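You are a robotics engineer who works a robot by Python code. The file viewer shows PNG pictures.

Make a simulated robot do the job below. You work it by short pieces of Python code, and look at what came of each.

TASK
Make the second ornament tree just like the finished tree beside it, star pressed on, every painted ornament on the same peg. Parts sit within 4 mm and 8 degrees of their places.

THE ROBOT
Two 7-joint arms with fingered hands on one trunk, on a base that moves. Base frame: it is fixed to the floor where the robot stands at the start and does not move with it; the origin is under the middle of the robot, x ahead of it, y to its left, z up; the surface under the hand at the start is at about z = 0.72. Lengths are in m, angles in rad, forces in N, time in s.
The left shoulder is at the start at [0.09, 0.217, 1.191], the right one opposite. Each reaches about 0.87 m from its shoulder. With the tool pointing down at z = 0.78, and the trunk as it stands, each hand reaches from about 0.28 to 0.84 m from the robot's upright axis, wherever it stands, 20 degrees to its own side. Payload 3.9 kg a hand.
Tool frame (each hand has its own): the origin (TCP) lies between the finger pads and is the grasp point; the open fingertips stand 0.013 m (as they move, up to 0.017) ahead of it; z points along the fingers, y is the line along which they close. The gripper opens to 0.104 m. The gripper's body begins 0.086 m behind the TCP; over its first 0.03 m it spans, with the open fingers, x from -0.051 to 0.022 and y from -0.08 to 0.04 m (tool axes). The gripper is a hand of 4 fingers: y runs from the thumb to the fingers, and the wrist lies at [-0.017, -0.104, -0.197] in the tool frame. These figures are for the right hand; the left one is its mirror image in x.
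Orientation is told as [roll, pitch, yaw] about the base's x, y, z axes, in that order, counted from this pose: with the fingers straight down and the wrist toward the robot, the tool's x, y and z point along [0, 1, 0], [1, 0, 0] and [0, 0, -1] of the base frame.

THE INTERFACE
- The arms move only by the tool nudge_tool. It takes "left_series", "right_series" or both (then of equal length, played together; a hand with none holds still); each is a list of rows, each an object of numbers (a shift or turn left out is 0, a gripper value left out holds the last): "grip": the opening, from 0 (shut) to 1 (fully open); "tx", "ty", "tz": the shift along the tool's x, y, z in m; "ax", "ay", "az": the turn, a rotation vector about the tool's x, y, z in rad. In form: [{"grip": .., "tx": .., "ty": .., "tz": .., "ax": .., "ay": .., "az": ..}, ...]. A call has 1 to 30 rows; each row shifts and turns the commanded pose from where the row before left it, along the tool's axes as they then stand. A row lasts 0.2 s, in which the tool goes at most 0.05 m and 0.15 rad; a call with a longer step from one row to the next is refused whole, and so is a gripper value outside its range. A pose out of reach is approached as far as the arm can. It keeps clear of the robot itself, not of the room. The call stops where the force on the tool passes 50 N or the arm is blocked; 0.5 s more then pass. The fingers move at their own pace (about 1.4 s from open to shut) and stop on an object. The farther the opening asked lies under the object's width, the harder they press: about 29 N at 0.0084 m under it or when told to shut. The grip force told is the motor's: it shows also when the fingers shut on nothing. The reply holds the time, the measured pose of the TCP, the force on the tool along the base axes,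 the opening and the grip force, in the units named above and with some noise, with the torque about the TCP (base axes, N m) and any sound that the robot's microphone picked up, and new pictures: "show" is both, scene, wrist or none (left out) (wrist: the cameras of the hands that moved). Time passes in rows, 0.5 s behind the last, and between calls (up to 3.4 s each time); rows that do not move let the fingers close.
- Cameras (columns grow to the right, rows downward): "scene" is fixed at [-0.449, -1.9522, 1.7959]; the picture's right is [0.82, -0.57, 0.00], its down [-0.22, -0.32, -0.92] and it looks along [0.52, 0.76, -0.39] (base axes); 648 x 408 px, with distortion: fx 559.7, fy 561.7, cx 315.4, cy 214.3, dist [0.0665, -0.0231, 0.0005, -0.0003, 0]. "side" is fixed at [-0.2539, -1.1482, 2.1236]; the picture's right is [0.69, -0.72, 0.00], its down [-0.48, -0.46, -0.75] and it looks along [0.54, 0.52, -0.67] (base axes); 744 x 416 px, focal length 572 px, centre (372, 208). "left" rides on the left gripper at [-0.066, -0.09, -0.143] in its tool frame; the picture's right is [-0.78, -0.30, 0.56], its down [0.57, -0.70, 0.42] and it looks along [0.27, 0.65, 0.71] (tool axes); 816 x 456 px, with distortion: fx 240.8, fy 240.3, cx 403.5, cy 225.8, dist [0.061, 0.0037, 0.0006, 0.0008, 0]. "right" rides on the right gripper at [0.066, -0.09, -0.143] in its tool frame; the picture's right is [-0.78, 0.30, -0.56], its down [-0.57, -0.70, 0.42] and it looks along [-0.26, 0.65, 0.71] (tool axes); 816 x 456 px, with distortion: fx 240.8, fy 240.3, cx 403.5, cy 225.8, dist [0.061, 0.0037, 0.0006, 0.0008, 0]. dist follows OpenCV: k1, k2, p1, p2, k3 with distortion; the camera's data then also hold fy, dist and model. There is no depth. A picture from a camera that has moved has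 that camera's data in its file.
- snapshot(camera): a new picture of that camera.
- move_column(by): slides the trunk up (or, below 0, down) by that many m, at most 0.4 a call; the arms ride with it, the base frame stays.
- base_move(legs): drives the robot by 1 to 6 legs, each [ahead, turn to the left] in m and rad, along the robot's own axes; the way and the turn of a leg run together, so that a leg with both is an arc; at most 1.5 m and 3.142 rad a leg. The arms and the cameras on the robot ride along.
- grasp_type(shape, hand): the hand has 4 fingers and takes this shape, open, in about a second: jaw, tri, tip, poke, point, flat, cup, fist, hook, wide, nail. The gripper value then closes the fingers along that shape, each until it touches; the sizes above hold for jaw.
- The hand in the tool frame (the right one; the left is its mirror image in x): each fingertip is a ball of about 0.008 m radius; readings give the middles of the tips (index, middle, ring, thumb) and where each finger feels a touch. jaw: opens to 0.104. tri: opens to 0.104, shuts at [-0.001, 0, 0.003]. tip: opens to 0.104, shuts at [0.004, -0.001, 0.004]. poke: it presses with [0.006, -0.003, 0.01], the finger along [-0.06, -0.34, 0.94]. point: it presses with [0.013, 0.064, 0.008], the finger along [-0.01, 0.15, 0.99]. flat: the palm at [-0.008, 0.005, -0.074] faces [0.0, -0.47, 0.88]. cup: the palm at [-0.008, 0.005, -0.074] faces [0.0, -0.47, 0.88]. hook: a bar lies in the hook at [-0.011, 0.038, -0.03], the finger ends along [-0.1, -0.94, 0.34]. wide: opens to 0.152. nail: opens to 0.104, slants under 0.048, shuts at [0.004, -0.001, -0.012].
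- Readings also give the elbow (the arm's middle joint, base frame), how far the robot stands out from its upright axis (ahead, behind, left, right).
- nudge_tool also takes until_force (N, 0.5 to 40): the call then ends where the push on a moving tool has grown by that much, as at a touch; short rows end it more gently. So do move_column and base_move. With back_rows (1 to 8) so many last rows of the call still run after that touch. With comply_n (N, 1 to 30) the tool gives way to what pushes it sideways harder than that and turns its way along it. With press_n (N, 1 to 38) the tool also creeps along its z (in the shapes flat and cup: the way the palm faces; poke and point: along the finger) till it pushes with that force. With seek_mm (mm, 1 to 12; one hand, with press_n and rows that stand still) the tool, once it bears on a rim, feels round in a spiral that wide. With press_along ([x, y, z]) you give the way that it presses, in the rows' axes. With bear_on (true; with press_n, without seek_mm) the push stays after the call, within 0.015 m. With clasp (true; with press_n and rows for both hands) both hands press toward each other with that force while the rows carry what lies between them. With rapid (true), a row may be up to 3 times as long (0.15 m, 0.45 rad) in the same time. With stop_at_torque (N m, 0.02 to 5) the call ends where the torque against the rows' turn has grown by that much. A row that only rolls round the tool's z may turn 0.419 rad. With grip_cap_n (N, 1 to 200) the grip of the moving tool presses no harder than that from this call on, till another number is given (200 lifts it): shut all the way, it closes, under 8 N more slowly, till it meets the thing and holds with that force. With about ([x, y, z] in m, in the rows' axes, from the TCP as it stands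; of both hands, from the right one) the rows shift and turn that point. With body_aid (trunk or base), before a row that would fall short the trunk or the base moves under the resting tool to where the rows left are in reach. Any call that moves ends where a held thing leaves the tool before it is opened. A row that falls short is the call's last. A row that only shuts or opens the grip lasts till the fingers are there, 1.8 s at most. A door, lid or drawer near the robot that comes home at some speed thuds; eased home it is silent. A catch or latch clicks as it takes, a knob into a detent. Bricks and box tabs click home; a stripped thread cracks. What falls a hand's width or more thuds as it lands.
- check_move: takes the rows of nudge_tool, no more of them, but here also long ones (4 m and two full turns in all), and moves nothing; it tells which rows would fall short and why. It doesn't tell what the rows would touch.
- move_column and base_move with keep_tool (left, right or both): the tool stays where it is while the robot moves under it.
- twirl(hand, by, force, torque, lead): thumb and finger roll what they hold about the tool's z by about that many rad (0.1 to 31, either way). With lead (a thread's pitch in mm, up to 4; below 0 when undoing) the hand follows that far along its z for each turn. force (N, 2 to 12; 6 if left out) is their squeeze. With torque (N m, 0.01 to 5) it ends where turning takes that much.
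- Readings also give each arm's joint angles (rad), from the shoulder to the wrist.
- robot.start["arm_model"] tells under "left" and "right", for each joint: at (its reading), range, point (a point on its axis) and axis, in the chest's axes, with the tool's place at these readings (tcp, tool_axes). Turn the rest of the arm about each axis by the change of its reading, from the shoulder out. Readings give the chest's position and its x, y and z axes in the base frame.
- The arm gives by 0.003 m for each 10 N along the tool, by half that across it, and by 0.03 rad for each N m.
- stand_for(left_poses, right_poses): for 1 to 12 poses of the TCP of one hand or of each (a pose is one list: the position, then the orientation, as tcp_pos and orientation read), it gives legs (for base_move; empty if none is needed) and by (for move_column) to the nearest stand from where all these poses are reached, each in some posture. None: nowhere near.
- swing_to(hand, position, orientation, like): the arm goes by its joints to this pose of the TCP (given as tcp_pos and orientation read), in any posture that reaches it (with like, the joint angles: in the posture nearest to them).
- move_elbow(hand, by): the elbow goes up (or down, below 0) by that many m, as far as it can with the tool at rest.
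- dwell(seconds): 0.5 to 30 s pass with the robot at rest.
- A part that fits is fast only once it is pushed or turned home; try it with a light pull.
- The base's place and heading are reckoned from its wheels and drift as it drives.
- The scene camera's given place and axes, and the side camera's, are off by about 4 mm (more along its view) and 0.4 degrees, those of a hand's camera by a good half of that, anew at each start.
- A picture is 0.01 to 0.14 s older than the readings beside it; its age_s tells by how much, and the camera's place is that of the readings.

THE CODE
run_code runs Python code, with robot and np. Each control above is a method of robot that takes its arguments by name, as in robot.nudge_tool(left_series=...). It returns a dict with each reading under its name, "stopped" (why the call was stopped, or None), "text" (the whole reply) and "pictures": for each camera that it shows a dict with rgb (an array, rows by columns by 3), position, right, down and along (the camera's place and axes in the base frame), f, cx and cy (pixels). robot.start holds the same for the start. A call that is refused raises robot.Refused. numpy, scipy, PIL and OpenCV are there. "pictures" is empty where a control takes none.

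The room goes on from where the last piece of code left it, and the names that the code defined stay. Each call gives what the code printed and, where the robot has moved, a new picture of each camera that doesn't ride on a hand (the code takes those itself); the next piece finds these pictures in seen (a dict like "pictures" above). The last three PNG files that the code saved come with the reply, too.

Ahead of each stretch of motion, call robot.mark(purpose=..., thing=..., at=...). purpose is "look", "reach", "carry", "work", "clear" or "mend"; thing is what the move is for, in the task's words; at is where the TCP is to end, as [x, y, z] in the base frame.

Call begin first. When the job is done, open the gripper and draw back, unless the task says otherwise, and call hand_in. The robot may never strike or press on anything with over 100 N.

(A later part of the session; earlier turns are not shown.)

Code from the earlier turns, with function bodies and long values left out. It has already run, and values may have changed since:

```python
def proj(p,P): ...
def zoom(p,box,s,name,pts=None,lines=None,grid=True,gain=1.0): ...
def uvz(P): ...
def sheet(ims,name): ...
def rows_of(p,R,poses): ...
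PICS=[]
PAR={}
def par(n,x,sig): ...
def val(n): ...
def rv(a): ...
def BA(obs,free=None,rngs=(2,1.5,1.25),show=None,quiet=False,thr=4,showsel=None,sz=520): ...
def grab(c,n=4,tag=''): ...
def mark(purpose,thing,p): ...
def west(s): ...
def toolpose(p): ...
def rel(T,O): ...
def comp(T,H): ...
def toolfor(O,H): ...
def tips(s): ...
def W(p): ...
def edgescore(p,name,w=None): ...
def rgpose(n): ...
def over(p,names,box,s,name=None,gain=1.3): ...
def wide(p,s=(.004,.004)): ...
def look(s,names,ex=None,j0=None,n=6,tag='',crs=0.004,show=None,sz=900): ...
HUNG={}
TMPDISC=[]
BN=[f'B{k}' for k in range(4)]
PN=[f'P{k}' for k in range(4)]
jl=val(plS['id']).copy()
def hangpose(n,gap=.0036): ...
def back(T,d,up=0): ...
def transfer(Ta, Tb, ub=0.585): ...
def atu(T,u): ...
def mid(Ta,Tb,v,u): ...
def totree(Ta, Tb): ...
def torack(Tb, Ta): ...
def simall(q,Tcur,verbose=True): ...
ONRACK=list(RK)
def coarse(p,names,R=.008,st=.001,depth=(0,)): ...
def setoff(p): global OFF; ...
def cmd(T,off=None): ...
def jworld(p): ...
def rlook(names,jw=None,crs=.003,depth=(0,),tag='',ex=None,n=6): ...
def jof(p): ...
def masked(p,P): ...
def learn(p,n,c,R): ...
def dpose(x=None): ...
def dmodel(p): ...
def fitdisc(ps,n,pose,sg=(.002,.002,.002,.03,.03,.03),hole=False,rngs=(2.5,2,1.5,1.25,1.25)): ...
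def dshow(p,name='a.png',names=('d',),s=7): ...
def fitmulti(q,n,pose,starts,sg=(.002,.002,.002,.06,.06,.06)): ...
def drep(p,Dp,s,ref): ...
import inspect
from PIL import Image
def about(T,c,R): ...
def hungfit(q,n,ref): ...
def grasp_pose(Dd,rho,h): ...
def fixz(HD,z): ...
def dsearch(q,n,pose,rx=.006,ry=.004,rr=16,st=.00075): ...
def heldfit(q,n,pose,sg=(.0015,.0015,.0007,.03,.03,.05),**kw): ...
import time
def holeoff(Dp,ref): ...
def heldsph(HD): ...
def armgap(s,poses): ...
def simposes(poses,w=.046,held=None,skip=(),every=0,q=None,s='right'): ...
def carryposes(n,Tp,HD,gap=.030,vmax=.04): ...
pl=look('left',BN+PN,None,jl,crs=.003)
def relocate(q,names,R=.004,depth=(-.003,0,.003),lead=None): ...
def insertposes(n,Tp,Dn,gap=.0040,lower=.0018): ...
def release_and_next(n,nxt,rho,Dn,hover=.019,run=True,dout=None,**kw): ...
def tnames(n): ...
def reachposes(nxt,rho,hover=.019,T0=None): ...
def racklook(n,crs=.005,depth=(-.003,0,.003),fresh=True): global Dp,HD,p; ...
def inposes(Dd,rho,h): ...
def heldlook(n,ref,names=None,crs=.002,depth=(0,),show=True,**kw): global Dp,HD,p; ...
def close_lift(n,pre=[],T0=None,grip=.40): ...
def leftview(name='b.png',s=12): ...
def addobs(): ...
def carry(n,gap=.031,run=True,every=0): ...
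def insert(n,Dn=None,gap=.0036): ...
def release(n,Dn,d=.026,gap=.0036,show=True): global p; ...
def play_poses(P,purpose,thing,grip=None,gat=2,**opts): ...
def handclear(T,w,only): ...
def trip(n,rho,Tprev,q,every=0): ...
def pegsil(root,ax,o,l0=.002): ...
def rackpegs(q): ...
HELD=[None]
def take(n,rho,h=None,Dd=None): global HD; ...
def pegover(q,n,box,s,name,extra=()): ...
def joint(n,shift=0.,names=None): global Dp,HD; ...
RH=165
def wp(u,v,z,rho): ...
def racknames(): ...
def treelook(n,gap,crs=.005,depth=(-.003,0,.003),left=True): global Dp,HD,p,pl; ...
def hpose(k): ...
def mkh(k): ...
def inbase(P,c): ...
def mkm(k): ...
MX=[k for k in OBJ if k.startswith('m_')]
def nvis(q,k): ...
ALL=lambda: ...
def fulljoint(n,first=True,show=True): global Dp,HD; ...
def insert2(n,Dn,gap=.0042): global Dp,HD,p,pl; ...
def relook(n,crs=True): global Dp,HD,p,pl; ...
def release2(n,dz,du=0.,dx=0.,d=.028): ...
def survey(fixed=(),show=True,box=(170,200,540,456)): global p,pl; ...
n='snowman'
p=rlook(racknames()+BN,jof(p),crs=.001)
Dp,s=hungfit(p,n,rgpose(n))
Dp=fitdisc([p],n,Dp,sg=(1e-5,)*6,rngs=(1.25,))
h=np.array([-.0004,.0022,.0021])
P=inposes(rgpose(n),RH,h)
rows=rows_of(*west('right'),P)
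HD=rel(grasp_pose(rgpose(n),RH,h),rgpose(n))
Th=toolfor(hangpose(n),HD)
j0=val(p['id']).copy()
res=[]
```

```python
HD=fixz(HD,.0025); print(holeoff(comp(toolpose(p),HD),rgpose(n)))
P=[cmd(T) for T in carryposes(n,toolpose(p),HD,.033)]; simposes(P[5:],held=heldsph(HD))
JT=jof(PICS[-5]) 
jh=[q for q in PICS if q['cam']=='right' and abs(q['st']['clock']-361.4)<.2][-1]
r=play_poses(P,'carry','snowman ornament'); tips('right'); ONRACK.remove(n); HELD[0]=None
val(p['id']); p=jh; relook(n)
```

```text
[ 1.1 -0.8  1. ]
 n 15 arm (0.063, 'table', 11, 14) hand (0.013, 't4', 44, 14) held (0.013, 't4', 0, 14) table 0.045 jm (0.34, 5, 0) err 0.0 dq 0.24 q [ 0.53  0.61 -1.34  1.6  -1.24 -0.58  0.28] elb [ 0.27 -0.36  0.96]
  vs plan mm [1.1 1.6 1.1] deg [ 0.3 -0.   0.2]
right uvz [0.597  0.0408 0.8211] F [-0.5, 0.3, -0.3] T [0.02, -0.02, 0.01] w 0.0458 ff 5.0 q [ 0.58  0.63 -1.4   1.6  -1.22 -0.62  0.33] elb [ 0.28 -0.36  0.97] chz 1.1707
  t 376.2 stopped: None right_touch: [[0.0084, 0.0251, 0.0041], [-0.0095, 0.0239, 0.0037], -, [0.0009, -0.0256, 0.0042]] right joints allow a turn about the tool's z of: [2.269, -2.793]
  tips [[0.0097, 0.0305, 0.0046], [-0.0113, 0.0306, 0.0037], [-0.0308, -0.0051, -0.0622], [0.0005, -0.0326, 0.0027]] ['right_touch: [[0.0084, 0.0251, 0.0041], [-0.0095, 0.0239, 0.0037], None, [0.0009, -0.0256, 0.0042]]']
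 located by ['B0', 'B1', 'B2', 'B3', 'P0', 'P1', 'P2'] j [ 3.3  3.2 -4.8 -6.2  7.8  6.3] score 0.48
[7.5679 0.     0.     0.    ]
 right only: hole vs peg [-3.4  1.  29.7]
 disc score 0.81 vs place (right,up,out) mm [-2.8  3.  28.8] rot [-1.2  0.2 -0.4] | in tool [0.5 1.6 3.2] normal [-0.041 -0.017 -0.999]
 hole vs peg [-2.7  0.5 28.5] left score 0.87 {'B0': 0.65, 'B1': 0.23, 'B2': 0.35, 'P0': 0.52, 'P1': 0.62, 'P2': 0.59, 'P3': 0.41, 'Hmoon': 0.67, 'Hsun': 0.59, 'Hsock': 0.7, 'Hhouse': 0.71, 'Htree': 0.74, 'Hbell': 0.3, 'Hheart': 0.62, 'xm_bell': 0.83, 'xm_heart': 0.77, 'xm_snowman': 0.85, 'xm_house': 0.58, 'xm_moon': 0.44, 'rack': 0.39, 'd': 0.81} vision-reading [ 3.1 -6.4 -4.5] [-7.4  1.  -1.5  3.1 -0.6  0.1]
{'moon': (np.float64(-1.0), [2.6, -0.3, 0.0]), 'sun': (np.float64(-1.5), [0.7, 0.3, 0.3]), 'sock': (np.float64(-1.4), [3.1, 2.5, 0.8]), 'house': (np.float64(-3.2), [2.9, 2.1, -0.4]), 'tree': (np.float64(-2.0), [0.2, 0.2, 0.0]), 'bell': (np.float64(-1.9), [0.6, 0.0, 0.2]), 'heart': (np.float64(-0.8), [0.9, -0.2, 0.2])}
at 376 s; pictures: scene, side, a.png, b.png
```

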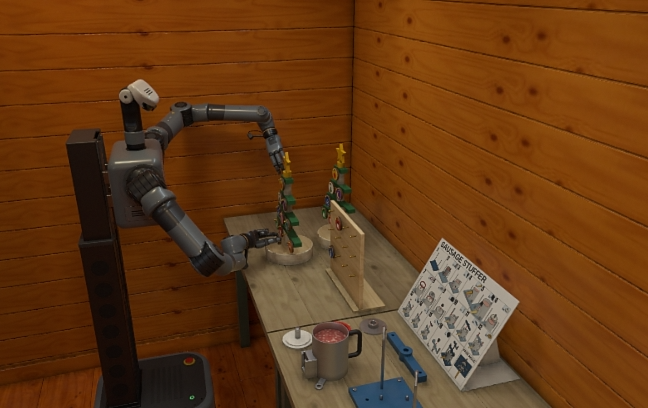

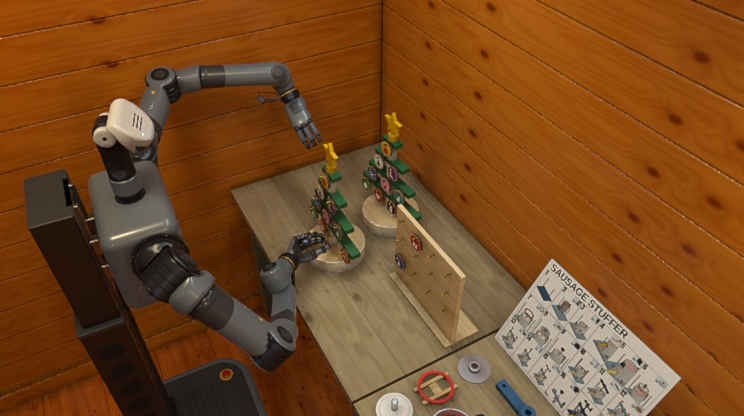

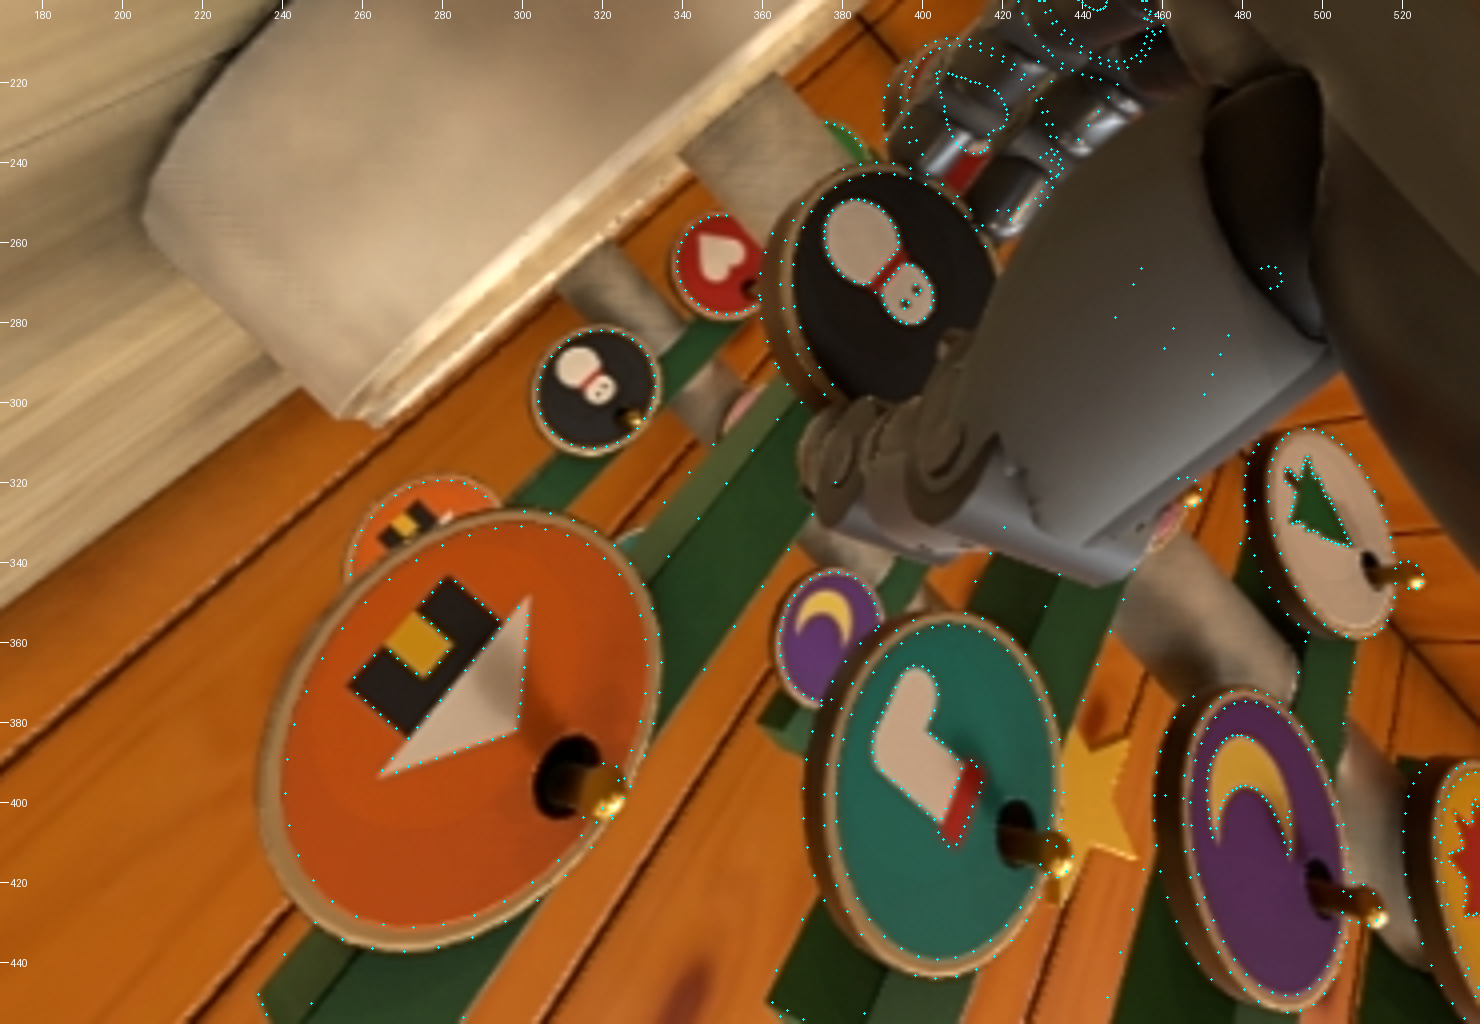

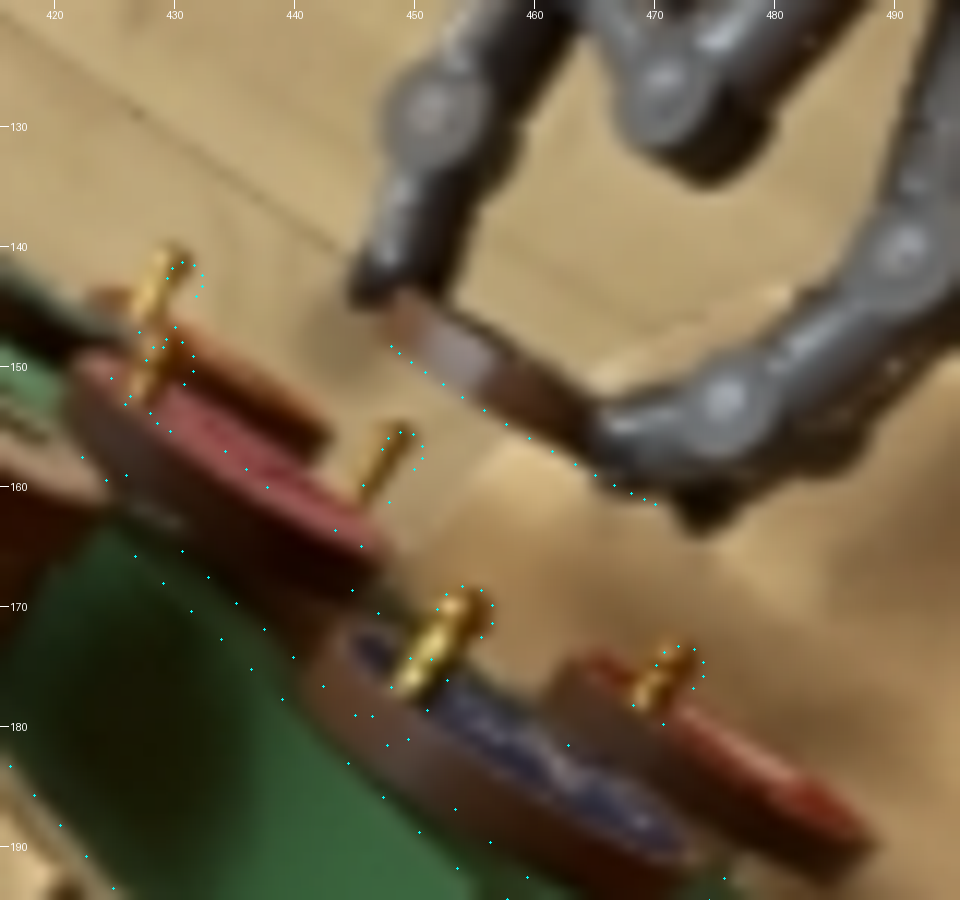

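```python
TS={k:val(f'T{k}').copy() for k in range(4)}
for k in range(4): PAR[f'T{k}']['s'][:]=[.0006,.0006,.0004,.02,.003,.003]
PAR[pl['id']]['m'][:]=jl; print((jl*1000).round(1))
names=[k for k in ALL()+racknames() if nvis(p,k)>=5 and k not in('rack',)]
lnames=[k for k in BN+PN+['H'+k for k in HUNG]+['x'+k for k in MX] if nvis(pl,k)>=8]
obs=[(p,k) for k in names]+[(pl,k) for k in lnames]+[(p,'d'),(pl,'d')]
BA(obs,free=['j','d','T0','T1','T2','T3']+['h'+k for k in HUNG],rngs=(2,1.5,1.25,1.25),thr=3,quiet=True); Dp=dpose(); setoff(p); TMPDISC[:]=[Dp]
for k in range(4): print(k,uvz(val(f'T{k}')[:3]).round(4),np.degrees(val(f'T{k}')[3:]).round(2),(uvz(val(f'T{k}')[:3]-TS[k][:3])*1000).round(1),np.degrees(val(f'T{k}')[3]-TS[k][3]).round(2))
HD=drep(p,Dp,edgescore(p,'d'),hangpose(n)); print(' hole vs peg',holeoff(Dp,hangpose(n)),(val(p['id'])*1000).round(1),(val(pl['id'])*1000).round(1))
print({k:round(float(edgescore(p,k)),2) for k in names}); print({k:round(float(edgescore(pl,k)),2) for k in lnames+['d']})
print({k:(round(float(val('h'+k)[0]*1000),1),np.degrees(val('h'+k)[1:]).round(1).tolist()) for k in HUNG})
over(pl,lnames+['d'],(385,115,535,245),9,'b.png'); over(p,names+['d'],(200,200,540,456),4,'a.png')
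```

```text
[ 0.2  2.  -0.4 -5.6  3.6  1. ]
0 [0.6596 0.0718 0.8412] [-17.72  -0.42   0.3 ] [-0.2 -0.3  1. ] -0.23
1 [0.6593 0.0721 0.9155] [-18.07  -0.26   0.21] [-0.3 -0.5  0.6] -0.42
2 [0.6588 0.0724 0.9896] [-19.07   0.38  -0.2 ] [-0.9 -0.3  0.5] -0.8
3 [0.6588 0.0718 1.065 ] [-16.57  -0.22   0.29] [-0.3  0.1  0.7] 0.07
 disc score 0.79 vs place (right,up,out) mm [-3.1  3.5 28.6] rot [-0.8  0.5 -0.5] | in tool [0.2 2.  3.9] normal [-0.03  -0.017 -0.999]
 hole vs peg [-2.9  1.  28.4] [-5.3  3.1 -2.4 -2.1  3.9  1.3] [ 0.5  2.5 -4.7 -4.7  1.4  2. ]
{'B0': 0.68, 'B1': 0.57, 'B2': 0.42, 'P0': 0.52, 'P1': 0.71, 'P2': 0.62, 'P3': 0.62, 'Hmoon': 0.68, 'Hsun': 0.58, 'Hsock': 0.64, 'Hhouse': 0.59, 'Htree': 0.74, 'Hbell': 0.16, 'Hheart': 0.48, 'xm_bell': 0.8, 'xm_heart': 0.81, 'xm_snowman': 0.81, 'xm_house': 0.25, 'xm_pig': 0.13, 'xm_moon': 0.53}
{'B0': 0.57, 'B1': 0.6, 'B2': 0.48, 'B3': 0.47, 'P0': 0.5, 'P1': 0.45, 'P2': 0.46, 'P3': 0.39, 'Hflake': 0.24, 'Hpig': 0.45, 'Hmoon': 0.46, 'Hsun': 0.45, 'Hhouse': 0.38, 'Htree': 0.7, 'Hbell': 0.43, 'Hheart': 0.43, 'xm_bell': 0.83, 'xm_heart': 0.8, 'xm_snowman': 0.77, 'd': 0.8}
{'sock': (-0.4, [3.8, 1.7, 0.8]), 'flake': (-0.9, [0.2, 1.3, 0.5]), 'pig': (0.9, [0.1, -1.2, -0.5]), 'moon': (-1.3, [3.7, 0.5, -0.5]), 'sun': (-1.2, [0.1, -0.0, 0.4]), 'house': (-2.6, [3.5, 2.3, -0.4]), 'tree': (-1.7, [0.7, 0.7, -0.1]), 'bell': (-1.5, [1.8, 0.6, 0.1]), 'heart': (0.9, [2.0, 0.6, -0.1])}
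at 376 s; pictures: b.png, a.png
```

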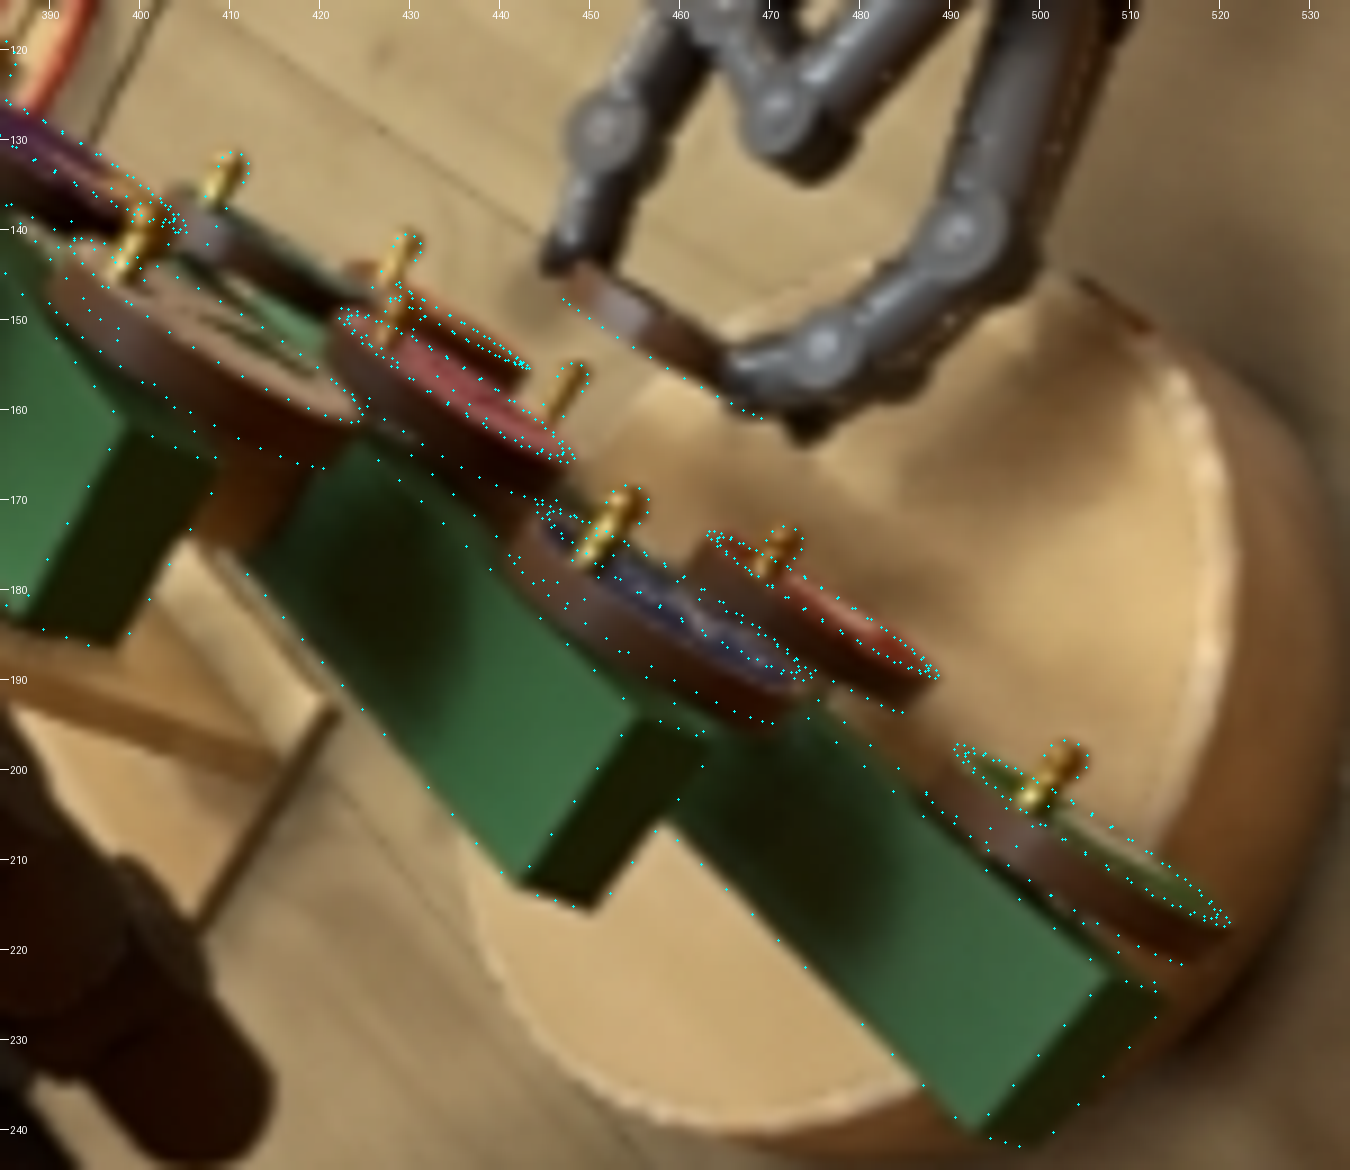

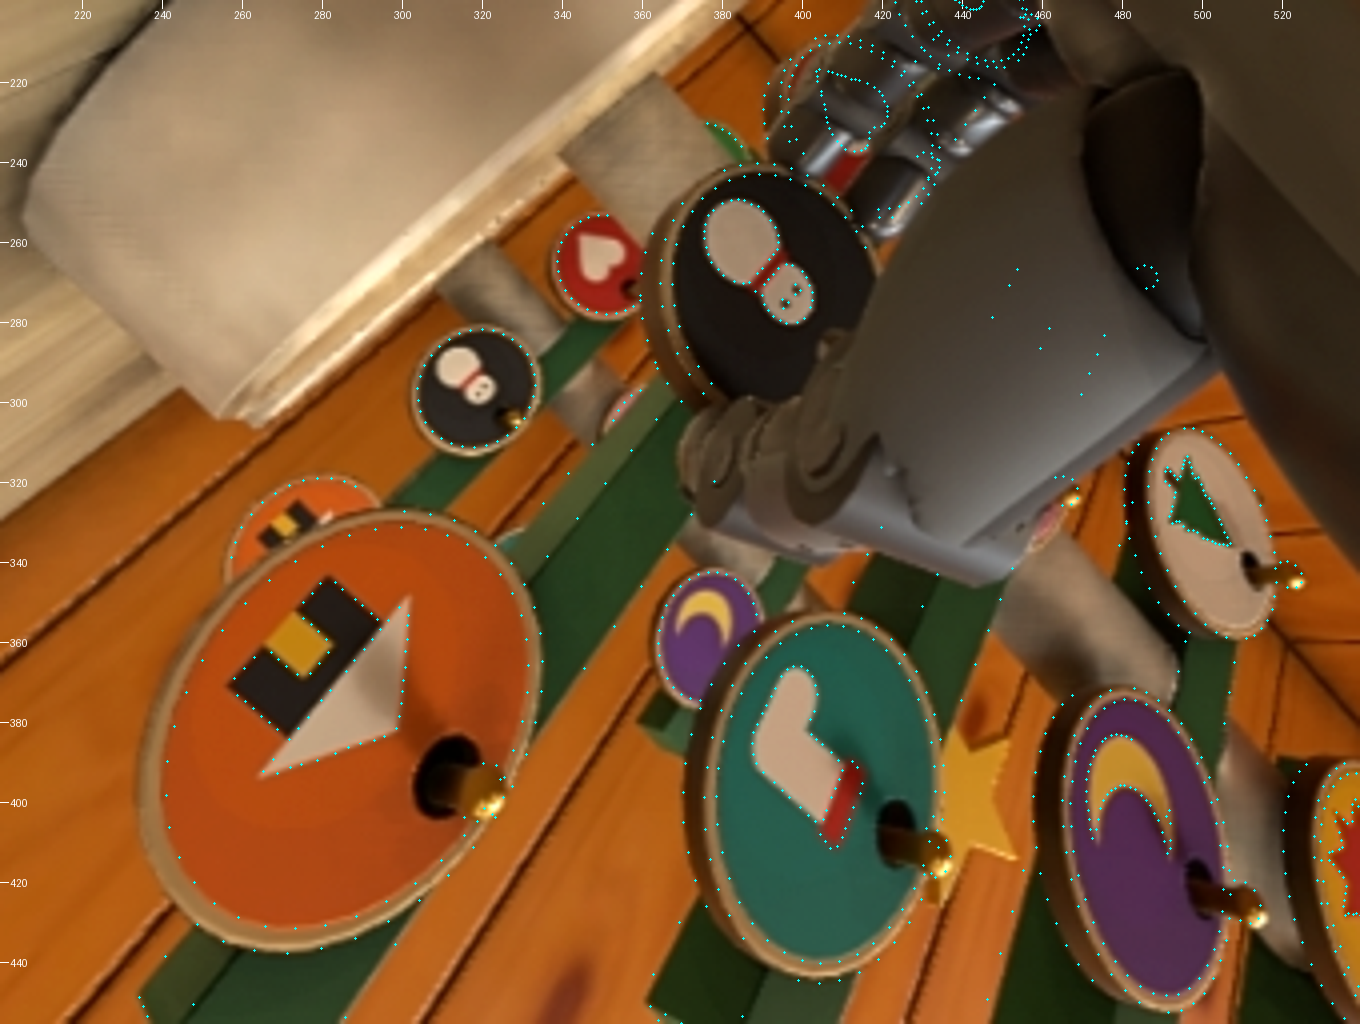

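```python
ho=holeoff(Dp,hangpose(n))/1000; R=hangpose(n)[1]; Dn=(Dp[0]+R@(np.array([-.0027,.0007,.0291])-ho),Dp[1]); HD=rel(toolpose(p),Dn); print(HD[0]*1000)
r=insert2(n,Dn,gap=.0046); relook(n)
```

```text
[0.5203 1.9324 3.1892]
[[3.0, -1.0, -0.2], [6.5, -2.1, -0.5], [8.7, -2.8, -0.7], [13.5, -2.8, -0.7], [18.4, -2.8, -0.7], [23.2, -2.8, -0.7], [26.9, -2.8, -0.7], [28.1, -2.8, -1.8], [28.1, -2.8, -2.5]]
 n 9 arm (0.055, 'table', 11, 8) hand (0.005, 'h_heart', 19, 6) held (9,) table 0.042 jm (0.92, 4, 0) err 0.0 dq 0.01 q [ 0.63  0.61 -1.38  1.52 -1.24 -0.57  0.39] elb [ 0.3  -0.35  0.98]
  vs plan mm [0.2 0.7 1. ] deg [ 0.2 -0.   0.2]
right uvz [0.6245 0.0377 0.8189] F [-0.1, -0.3, -0.4] T [-0.01, -0.02, 0.02] w 0.0458 ff 4.6 q [ 0.62  0.61 -1.38  1.52 -1.25 -0.56  0.4 ] elb [ 0.29 -0.35  0.98] chz 1.1707
  t 378.3 stopped: None right_touch: [[0.0077, 0.0249, 0.0043], [-0.0085, 0.024, 0.0044], -, [0.0014, -0.0254, 0.0037]] right joints allow a turn about the tool's z of: [2.094, -2.967]
  tips [[0.0097, 0.0305, 0.0046], [-0.0113, 0.0306, 0.0037], [-0.0308, -0.0051, -0.0622], [0.0005, -0.0326, 0.0027]] ['right_touch: [[0.0077, 0.0249, 0.0043], [-0.0085, 0.024, 0.0044], None, [0.0014, -0.0254, 0.0037]]']
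 located by ['B0', 'B1', 'B2', 'B3', 'P0', 'P1', 'P2', 'P3'] j [-0.4  2.3 -4.6 -4.6 -0.5  1.6] score 0.47
[7.4884 0.001  0.001  0.    ]
 right only: hole vs peg [ 1.3 -1.3  2. ]
 disc score 0.83 vs place (right,up,out) mm [1.2 1.  2.3] rot [-1.1  0.3 -0.2] | in tool [0.5 1.6 3.1] normal [-0.036 -0.012 -0.999]
 hole vs peg [ 1.3 -1.5  2. ] left score 0.33 {'B0': 0.56, 'B1': 0.46, 'B2': 0.52, 'P0': 0.63, 'P1': 0.72, 'P2': 0.52, 'Hpig': 0.48, 'Hmoon': 0.61, 'Hsun': 0.56, 'Hsock': 0.65, 'Hhouse': 0.67, 'Htree': 0.48, 'Hbell': 0.52, 'xm_heart': 0.86, 'xm_snowman': 0.9, 'xm_house': 0.24, 'xm_pig': 0.05, 'xm_moon': 0.5, 'rack': 0.26, 'd': 0.83} vision-reading [ 1.8 -7.6 -2.9] [-4.7  4.1 -3.2 -3.8  3.6  0.5]
{'pig': (np.float64(1.3), [-2.3, -0.2, -0.0]), 'moon': (np.float64(-1.5), [3.4, 0.1, -0.3]), 'sun': (np.float64(-1.1), [-0.2, -0.4, 0.8]), 'sock': (np.float64(-1.3), [2.5, 2.4, 0.4]), 'house': (np.float64(-3.3), [3.2, 2.5, -0.2]), 'tree': (np.float64(-2.0), [0.0, 0.5, 0.0]), 'bell': (np.float64(-2.1), [1.7, -1.4, 0.2])}
at 378 s; pictures: scene, side, a.png, b.png
```

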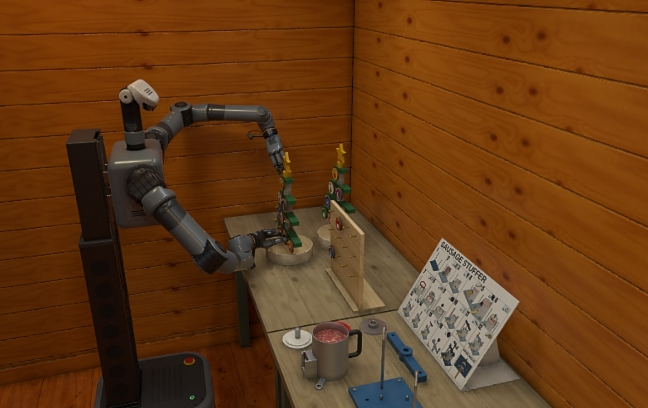

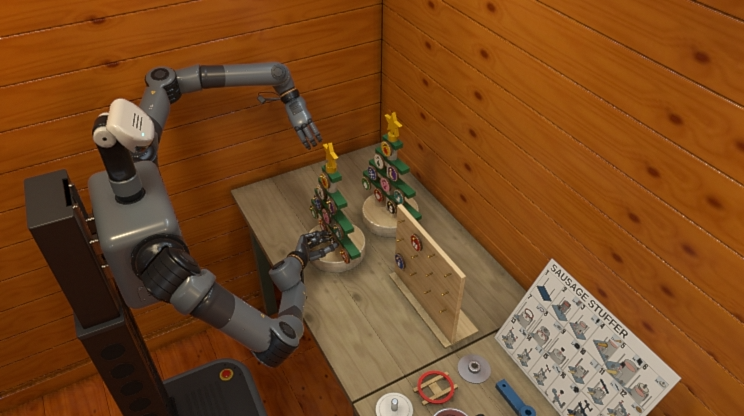

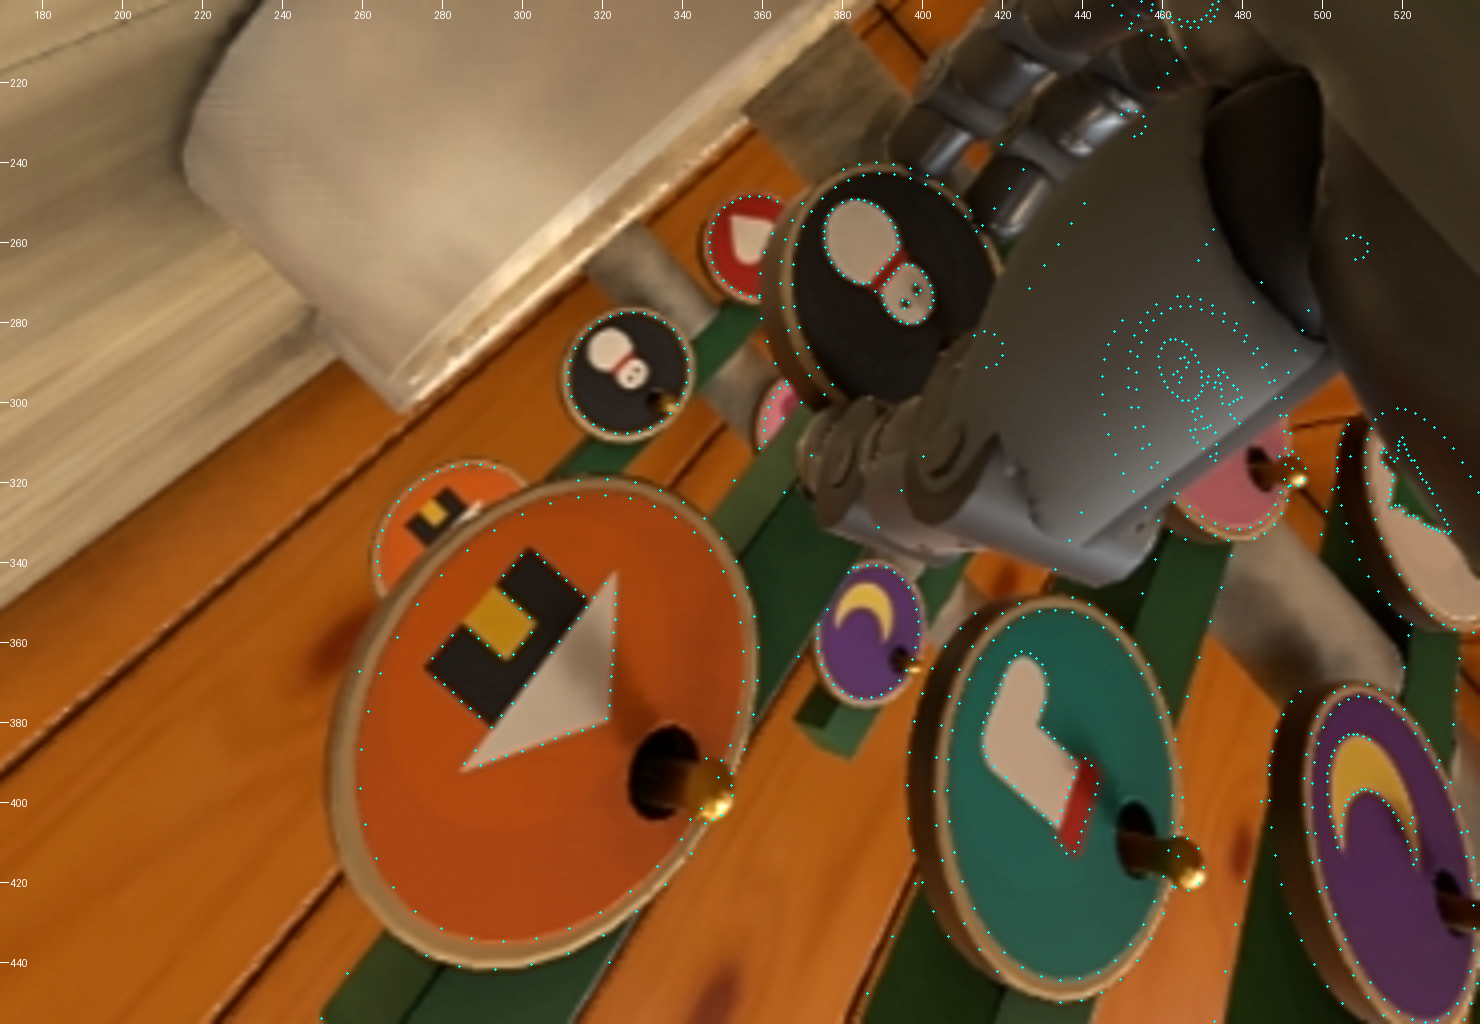

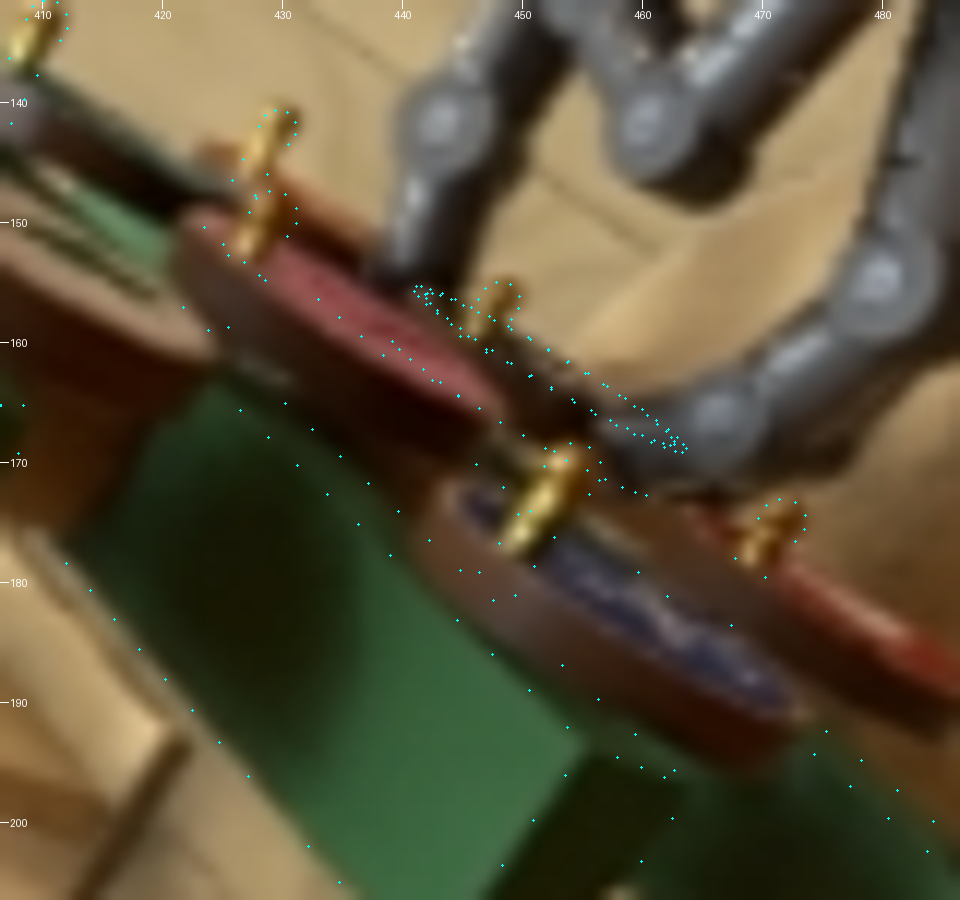

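```python
release2('snowman',-.0004,-.0007,-.0008,d=.030); survey(box=(200,200,560,456))
```

```text
vs plan mm [-0.5 -1.1  0.4] deg [-0.   0.   0.1]
right uvz [0.5946 0.0371 0.8183] F [0.9, -0.3, 0.6] T [0.01, -0.01, -0.01] w 0.0549 ff 0.1 q [ 0.58  0.64 -1.4   1.6  -1.23 -0.62  0.34] elb [ 0.28 -0.36  0.97] chz 1.1711
  t 380.6 stopped: None right joints allow a turn about the tool's z of: [2.269, -2.793]
  tips [[0.0099, 0.0346, 0.0044], [-0.0112, 0.036, 0.0039], [-0.0297, -0.0078, -0.0543], [-0.0002, -0.0371, 0.0024]] []
{'B0': 0.64, 'B1': 0.49, 'B2': 0.44, 'P0': 0.6, 'P1': 0.74, 'P2': 0.61, 'P3': 0.57, 'Hheart': 0.43, 'Hmoon': 0.69, 'Hsun': 0.56, 'Hsock': 0.67, 'Hhouse': 0.7, 'Htree': 0.75, 'Hsnowman': 0.77, 'xm_bell': 0.8, 'xm_heart': 0.54, 'xm_snowman': 0.84, 'xm_house': 0.39, 'xm_moon': 0.61, 'rack': 0.46} vision-reading [ 2.3 -6.6 -2.5]
{'heart': (-0.1, [1.5, -0.5, -0.4]), 'moon': (-1.4, [3.7, 0.2, -0.3]), 'sun': (-1.4, [-0.0, 0.1, 0.1]), 'sock': (-1.3, [3.1, 2.3, 0.2]), 'house': (-3.7, [3.2, 2.5, -0.2]), 'tree': (-1.8, [0.5, 0.9, -0.0]), 'snowman': (-1.6, [-0.2, 2.3, -0.6])}
at 381 s; pictures: scene, side, a.png
```

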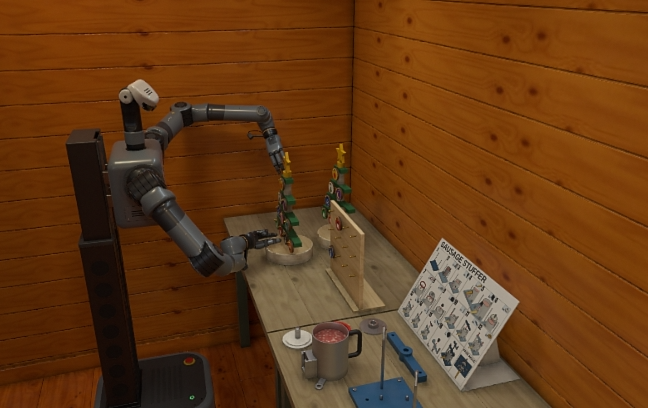

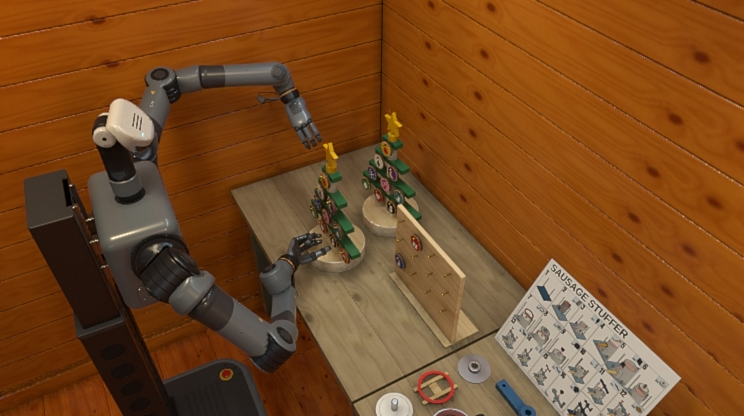

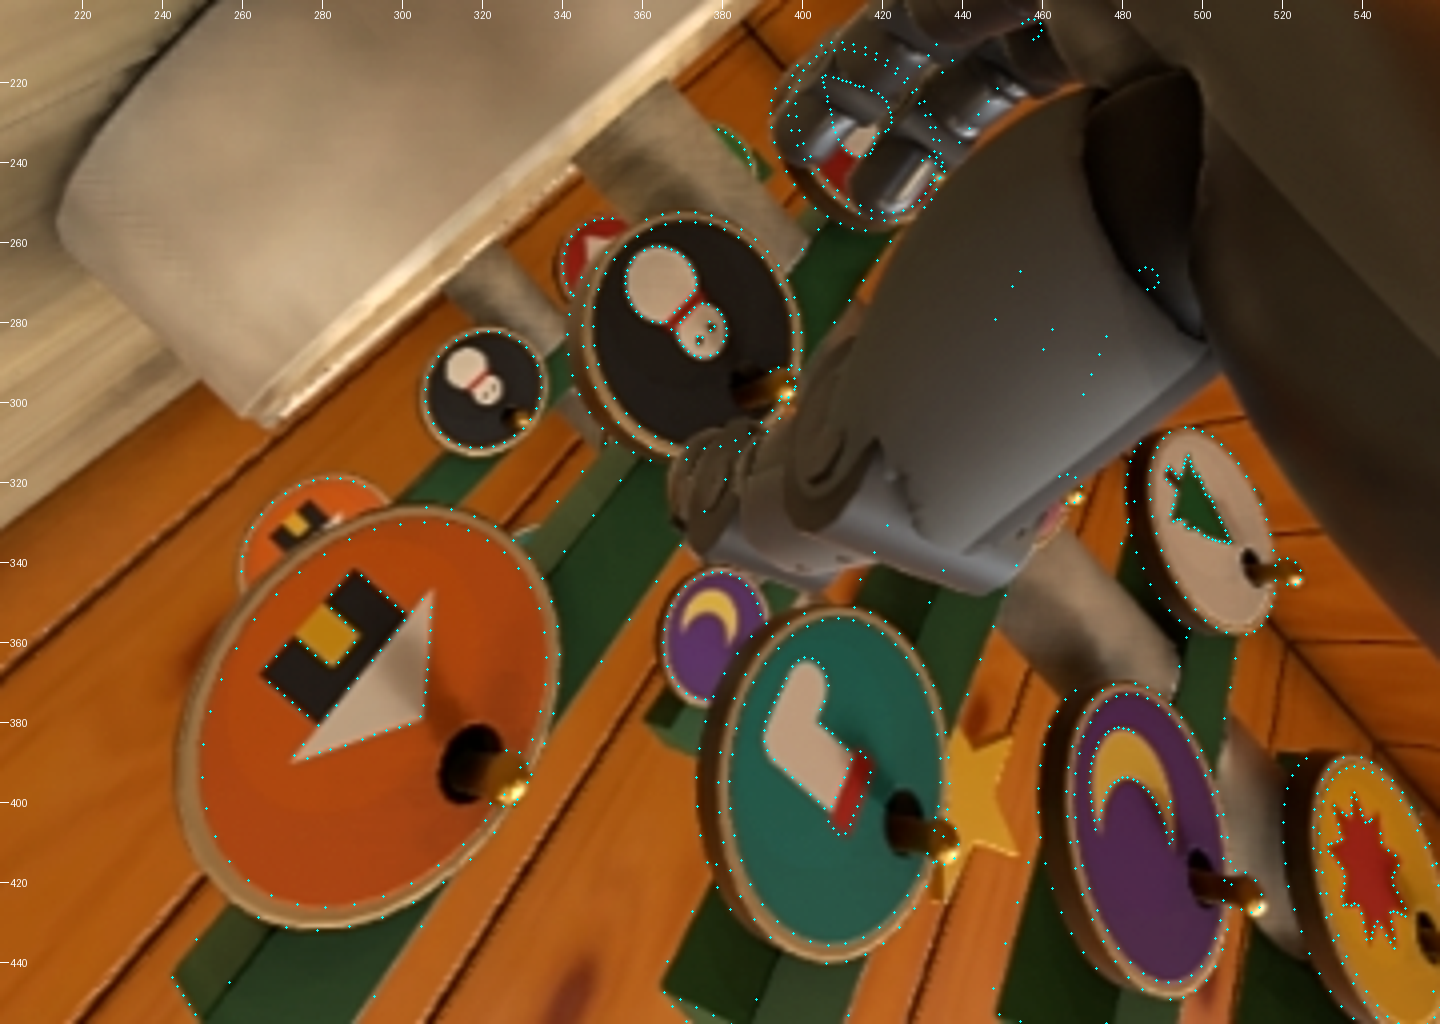

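```python
RP=[q for q in PICS if q['cam']=='right' and q['st']['clock']>335]
print([(q['id'],q['st']['clock'],nvis(q,'Hhouse')) for q in RP])
ims=[]
for q in RP:
    if 354<q['st']['clock']<358 or 337<q['st']['clock']<341:
        c=hpose('house')[0]; w=W(q)
        if (c-w['position'])@w['along']<.03: continue
        uv=proj(w,c[None])[0]; print(q['id'],uv.round(),np.linalg.norm(c-w['position']).round(3),uvz(w['position']).round(3))
        if -20<uv[0]<830 and -20<uv[1]<470:
            u,v=int(np.clip(uv[0]-35,0,736)),int(np.clip(uv[1]-25,0,376)); ims.append(zoom(w,(u,v,u+80,v+80),9,None,gain=1.8))
sheet(ims[:2]+ims[-2:],'a.png')
```

```text
[('j172', 336.2, 128), ('j173', 338.3, 0), ('j174', 340.9, 17), ('j175', 345.2, 56), ('j177', 347.5, 14), ('j178', 349.6, 47), ('j179', 354.4, 90), ('j180', 354.4, 90), ('j181', 355.5, 59), ('j182', 356.9, 50), ('j183', 361.4, 0), ('j185', 363.4, 0), ('j187', 365.6, 0), ('j188', 369.2, 0), ('j189', 369.2, 0), ('j190', 371.8, 0), ('j191', 376.2, 127), ('j193', 378.3, 129), ('j195', 380.6, 126)]
j173 [645. 213.] 0.249 [ 0.605 -0.222  0.988]
j174 [682. 198.] 0.25 [ 0.623 -0.222  0.993]
j179 [539.  28.] 0.455 [ 0.603 -0.498  0.858]
j180 [539.  27.] 0.455 [ 0.603 -0.498  0.858]
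j181 [550.  13.] 0.452 [ 0.622 -0.497  0.859]
j182 [552.   9.] 0.452 [ 0.623 -0.496  0.862]
at 381 s; pictures: none, as the robot has not moved
```

```python
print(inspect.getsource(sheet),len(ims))
byid={q['id']:q for q in PICS}
ims=[]
for i in ('j179','j181'):
    ims.append(zoom(W(byid[i]),(505,0,585,80),9,None,gain=1.9))
im=Image.new('RGB',(1440,720)); im.paste(ims[0],(0,0)); im.paste(ims[1],(720,0)); im.save('c.png')
```

```text
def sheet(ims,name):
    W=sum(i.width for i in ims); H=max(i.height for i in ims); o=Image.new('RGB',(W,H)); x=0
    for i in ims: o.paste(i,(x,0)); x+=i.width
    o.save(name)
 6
at 381 s; pictures: c.png
```

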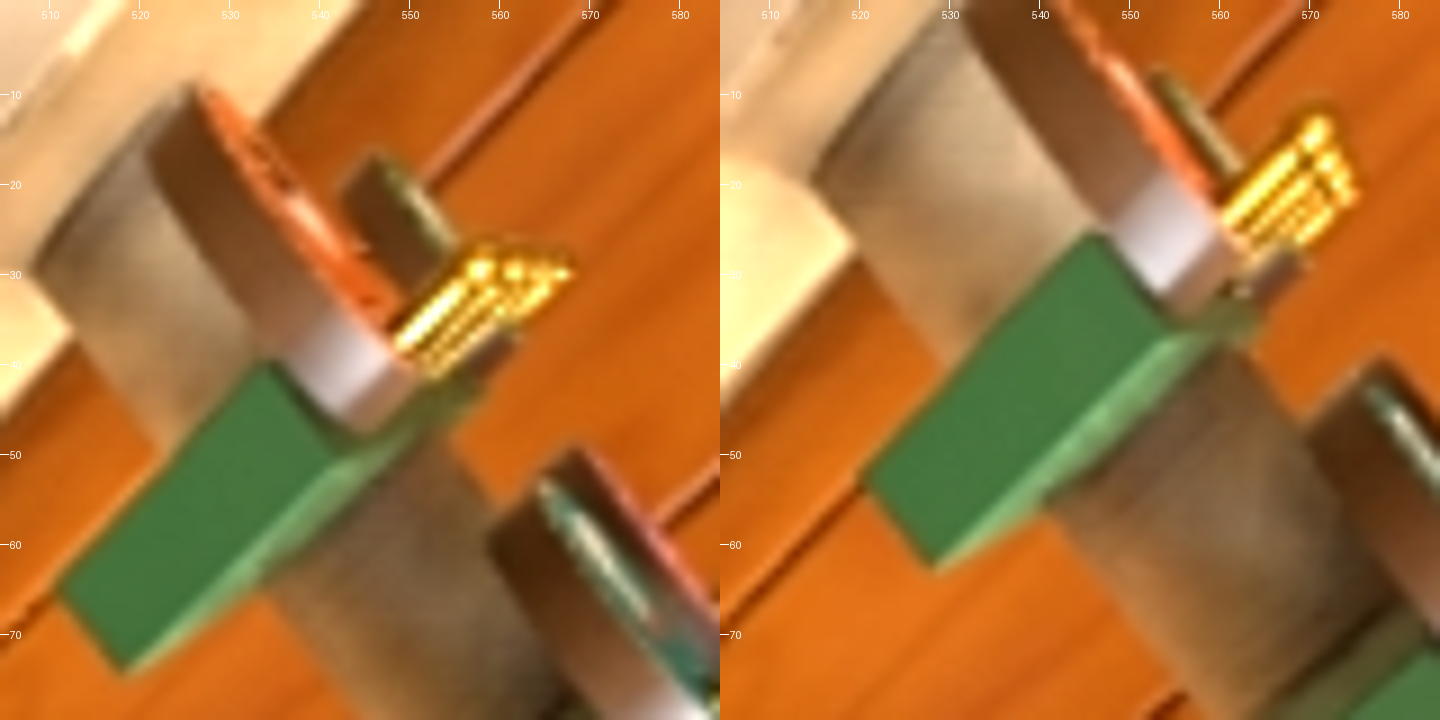

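```python
def hpose(k):
    c,R=hangpose(k); x=val('h'+k); piv=c+R[:,1]*.0185; Rr=rv(R[:,2]*x[1])@rv(R[:,1]*x[2])@rv(R[:,0]*x[3]); return piv+Rr@(c-piv)+R[:,2]*x[0]+R[:,0]*x[4]+R[:,1]*x[5],Rr@R
for k in HUNG:
    x=val('h'+k)[:4].copy(); par('h'+k,np.zeros(6),(.003,.05,.03,.01,.0005,.0004)); val('h'+k)[:4]=x
pl=look('left',BN+PN,None,val(pl['id']).copy(),n=16,crs=0)
p2=grab('right',16); val(p2['id'])[:]=val(p['id']); PAR[p2['id']]['m'][:]=PAR[p['id']]['m']; wide(p2,(.005,.004))
skip={'j183':['heart','snowman'],'j185':['heart','snowman'],'j187':['snowman'],'j191':['snowman'],'j193':['snowman']}
for i in ('j179','j181','j182'): skip[i]=['heart','snowman']
for i in ('j188','j190'): skip[i]=['snowman']
def obsof(q):
    sk=skip.get(q['id'],[]); L=[k for k in BN+PN+['H'+k for k in HUNG if k not in sk] if nvis(q,k)>=6]
    if q['id'] in ('j179','j181','j182','j188','j190'): L=[k for k in L if k[0]!='P']+['g_candle','rack','rp']
    else: L+=[k for k in ('xm_bell','xm_heart','xm_snowman') if nvis(q,k)>=10]
    return [(q,k) for k in L]
QS=[byid[i] for i in ('j179','j181','j182','j188','j187','j191','j193')]+[p2,pl]
obs=sum([obsof(q) for q in QS],[]); print(len(obs))
t0=time.time(); BA(obs,free=['j','T0','T1','T2','T3']+['h'+k for k in HUNG],rngs=(2,1.5,1.25),thr=3,quiet=True); print(time.time()-t0)
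for k in range(4): print(k,uvz(val(f'T{k}')[:3]).round(4),np.degrees(val(f'T{k}')[3:]).round(2))
for k in HUNG: x=val('h'+k); print(k,'gap',round(3.6+x[0]*1000,1),'roll,yaw,pitch',np.degrees(x[1:4]).round(1),(x[4:]*1000).round(1),{q['id']:round(float(edgescore(q,kk)),2) for q,kk in obs if kk=='H'+k})
im=Image.new('RGB',(1440,720))
for j,i in enumerate(('j179','j181')): im.paste(over(byid[i],['B0','Hhouse','P0','Hsock','B1'],(505,0,585,80),9,None,gain=1.9),(720*j,0))
im.save('a.png')
```

```text
located by ['B0', 'B1', 'B2', 'B3', 'P0', 'P1', 'P2', 'P3'] j [ 0.5  2.4 -4.7 -5.4  1.9  2.3] score 0.47
137
50.749878883361816
0 [0.6598 0.0724 0.8404] [-17.91  -0.06   0.03]
1 [0.6599 0.0725 0.915 ] [-18.08  -0.28  -0.06]
2 [0.6588 0.0722 0.9892] [-19.36  -0.06  -0.21]
3 [0.659  0.071  1.0633] [-17.11   0.04   0.41]
snowman gap 2.3 roll,yaw,pitch [-1.2  2.6  0.3] [ 0.5 -0.1] {'j197': 0.76, 'j196': 0.48}
heart gap 4.3 roll,yaw,pitch [5.5 0.5 0.4] [-0.8  0. ] {'j187': 0.77, 'j191': 0.53, 'j197': 0.5, 'j196': 0.43}
flake gap 1.4 roll,yaw,pitch [-0.9 -0.8 -0.5] [-0.1  0.1] {'j179': 0.52, 'j181': 0.01, 'j182': 0.01, 'j188': 0.19, 'j196': 0.32}
sun gap 2.1 roll,yaw,pitch [ 0.9  0.9 -0.1] [-0.4  0. ] {'j179': 0.48, 'j181': 0.65, 'j182': 0.79, 'j188': 0.38, 'j191': 0.59, 'j193': 0.54, 'j197': 0.58, 'j196': 0.43}
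sock gap 2.3 roll,yaw,pitch [5.3 2.  0.8] [-1.  -0.5] {'j179': 0.38, 'j181': 0.6, 'j182': 0.56, 'j188': 0.37, 'j191': 0.73, 'j193': 0.69, 'j197': 0.74, 'j196': 0.45}
snowman gap 2.3 roll,yaw,pitch [-1.2  2.6  0.3] [ 0.5 -0.1] {'j197': 0.76, 'j196': 0.48}
heart gap 4.3 roll,yaw,pitch [5.5 0.5 0.4] [-0.8  0. ] {'j187': 0.77, 'j191': 0.53, 'j197': 0.5, 'j196': 0.43}
flake gap 1.4 roll,yaw,pitch [-0.9 -0.8 -0.5] [-0.1  0.1] {'j179': 0.52, 'j181': 0.01, 'j182': 0.01, 'j188': 0.19, 'j196': 0.32}
heart gap 4.3 roll,yaw,pitch [5.5 0.5 0.4] [-0.8  0. ] {'j187': 0.77, 'j191': 0.53, 'j197': 0.5, 'j196': 0.43}
flake gap 1.4 roll,yaw,pitch [-0.9 -0.8 -0.5] [-0.1  0.1] {'j179': 0.52, 'j181': 0.01, 'j182': 0.01, 'j188': 0.19, 'j196': 0.32}
at 381 s; pictures: a.png
```

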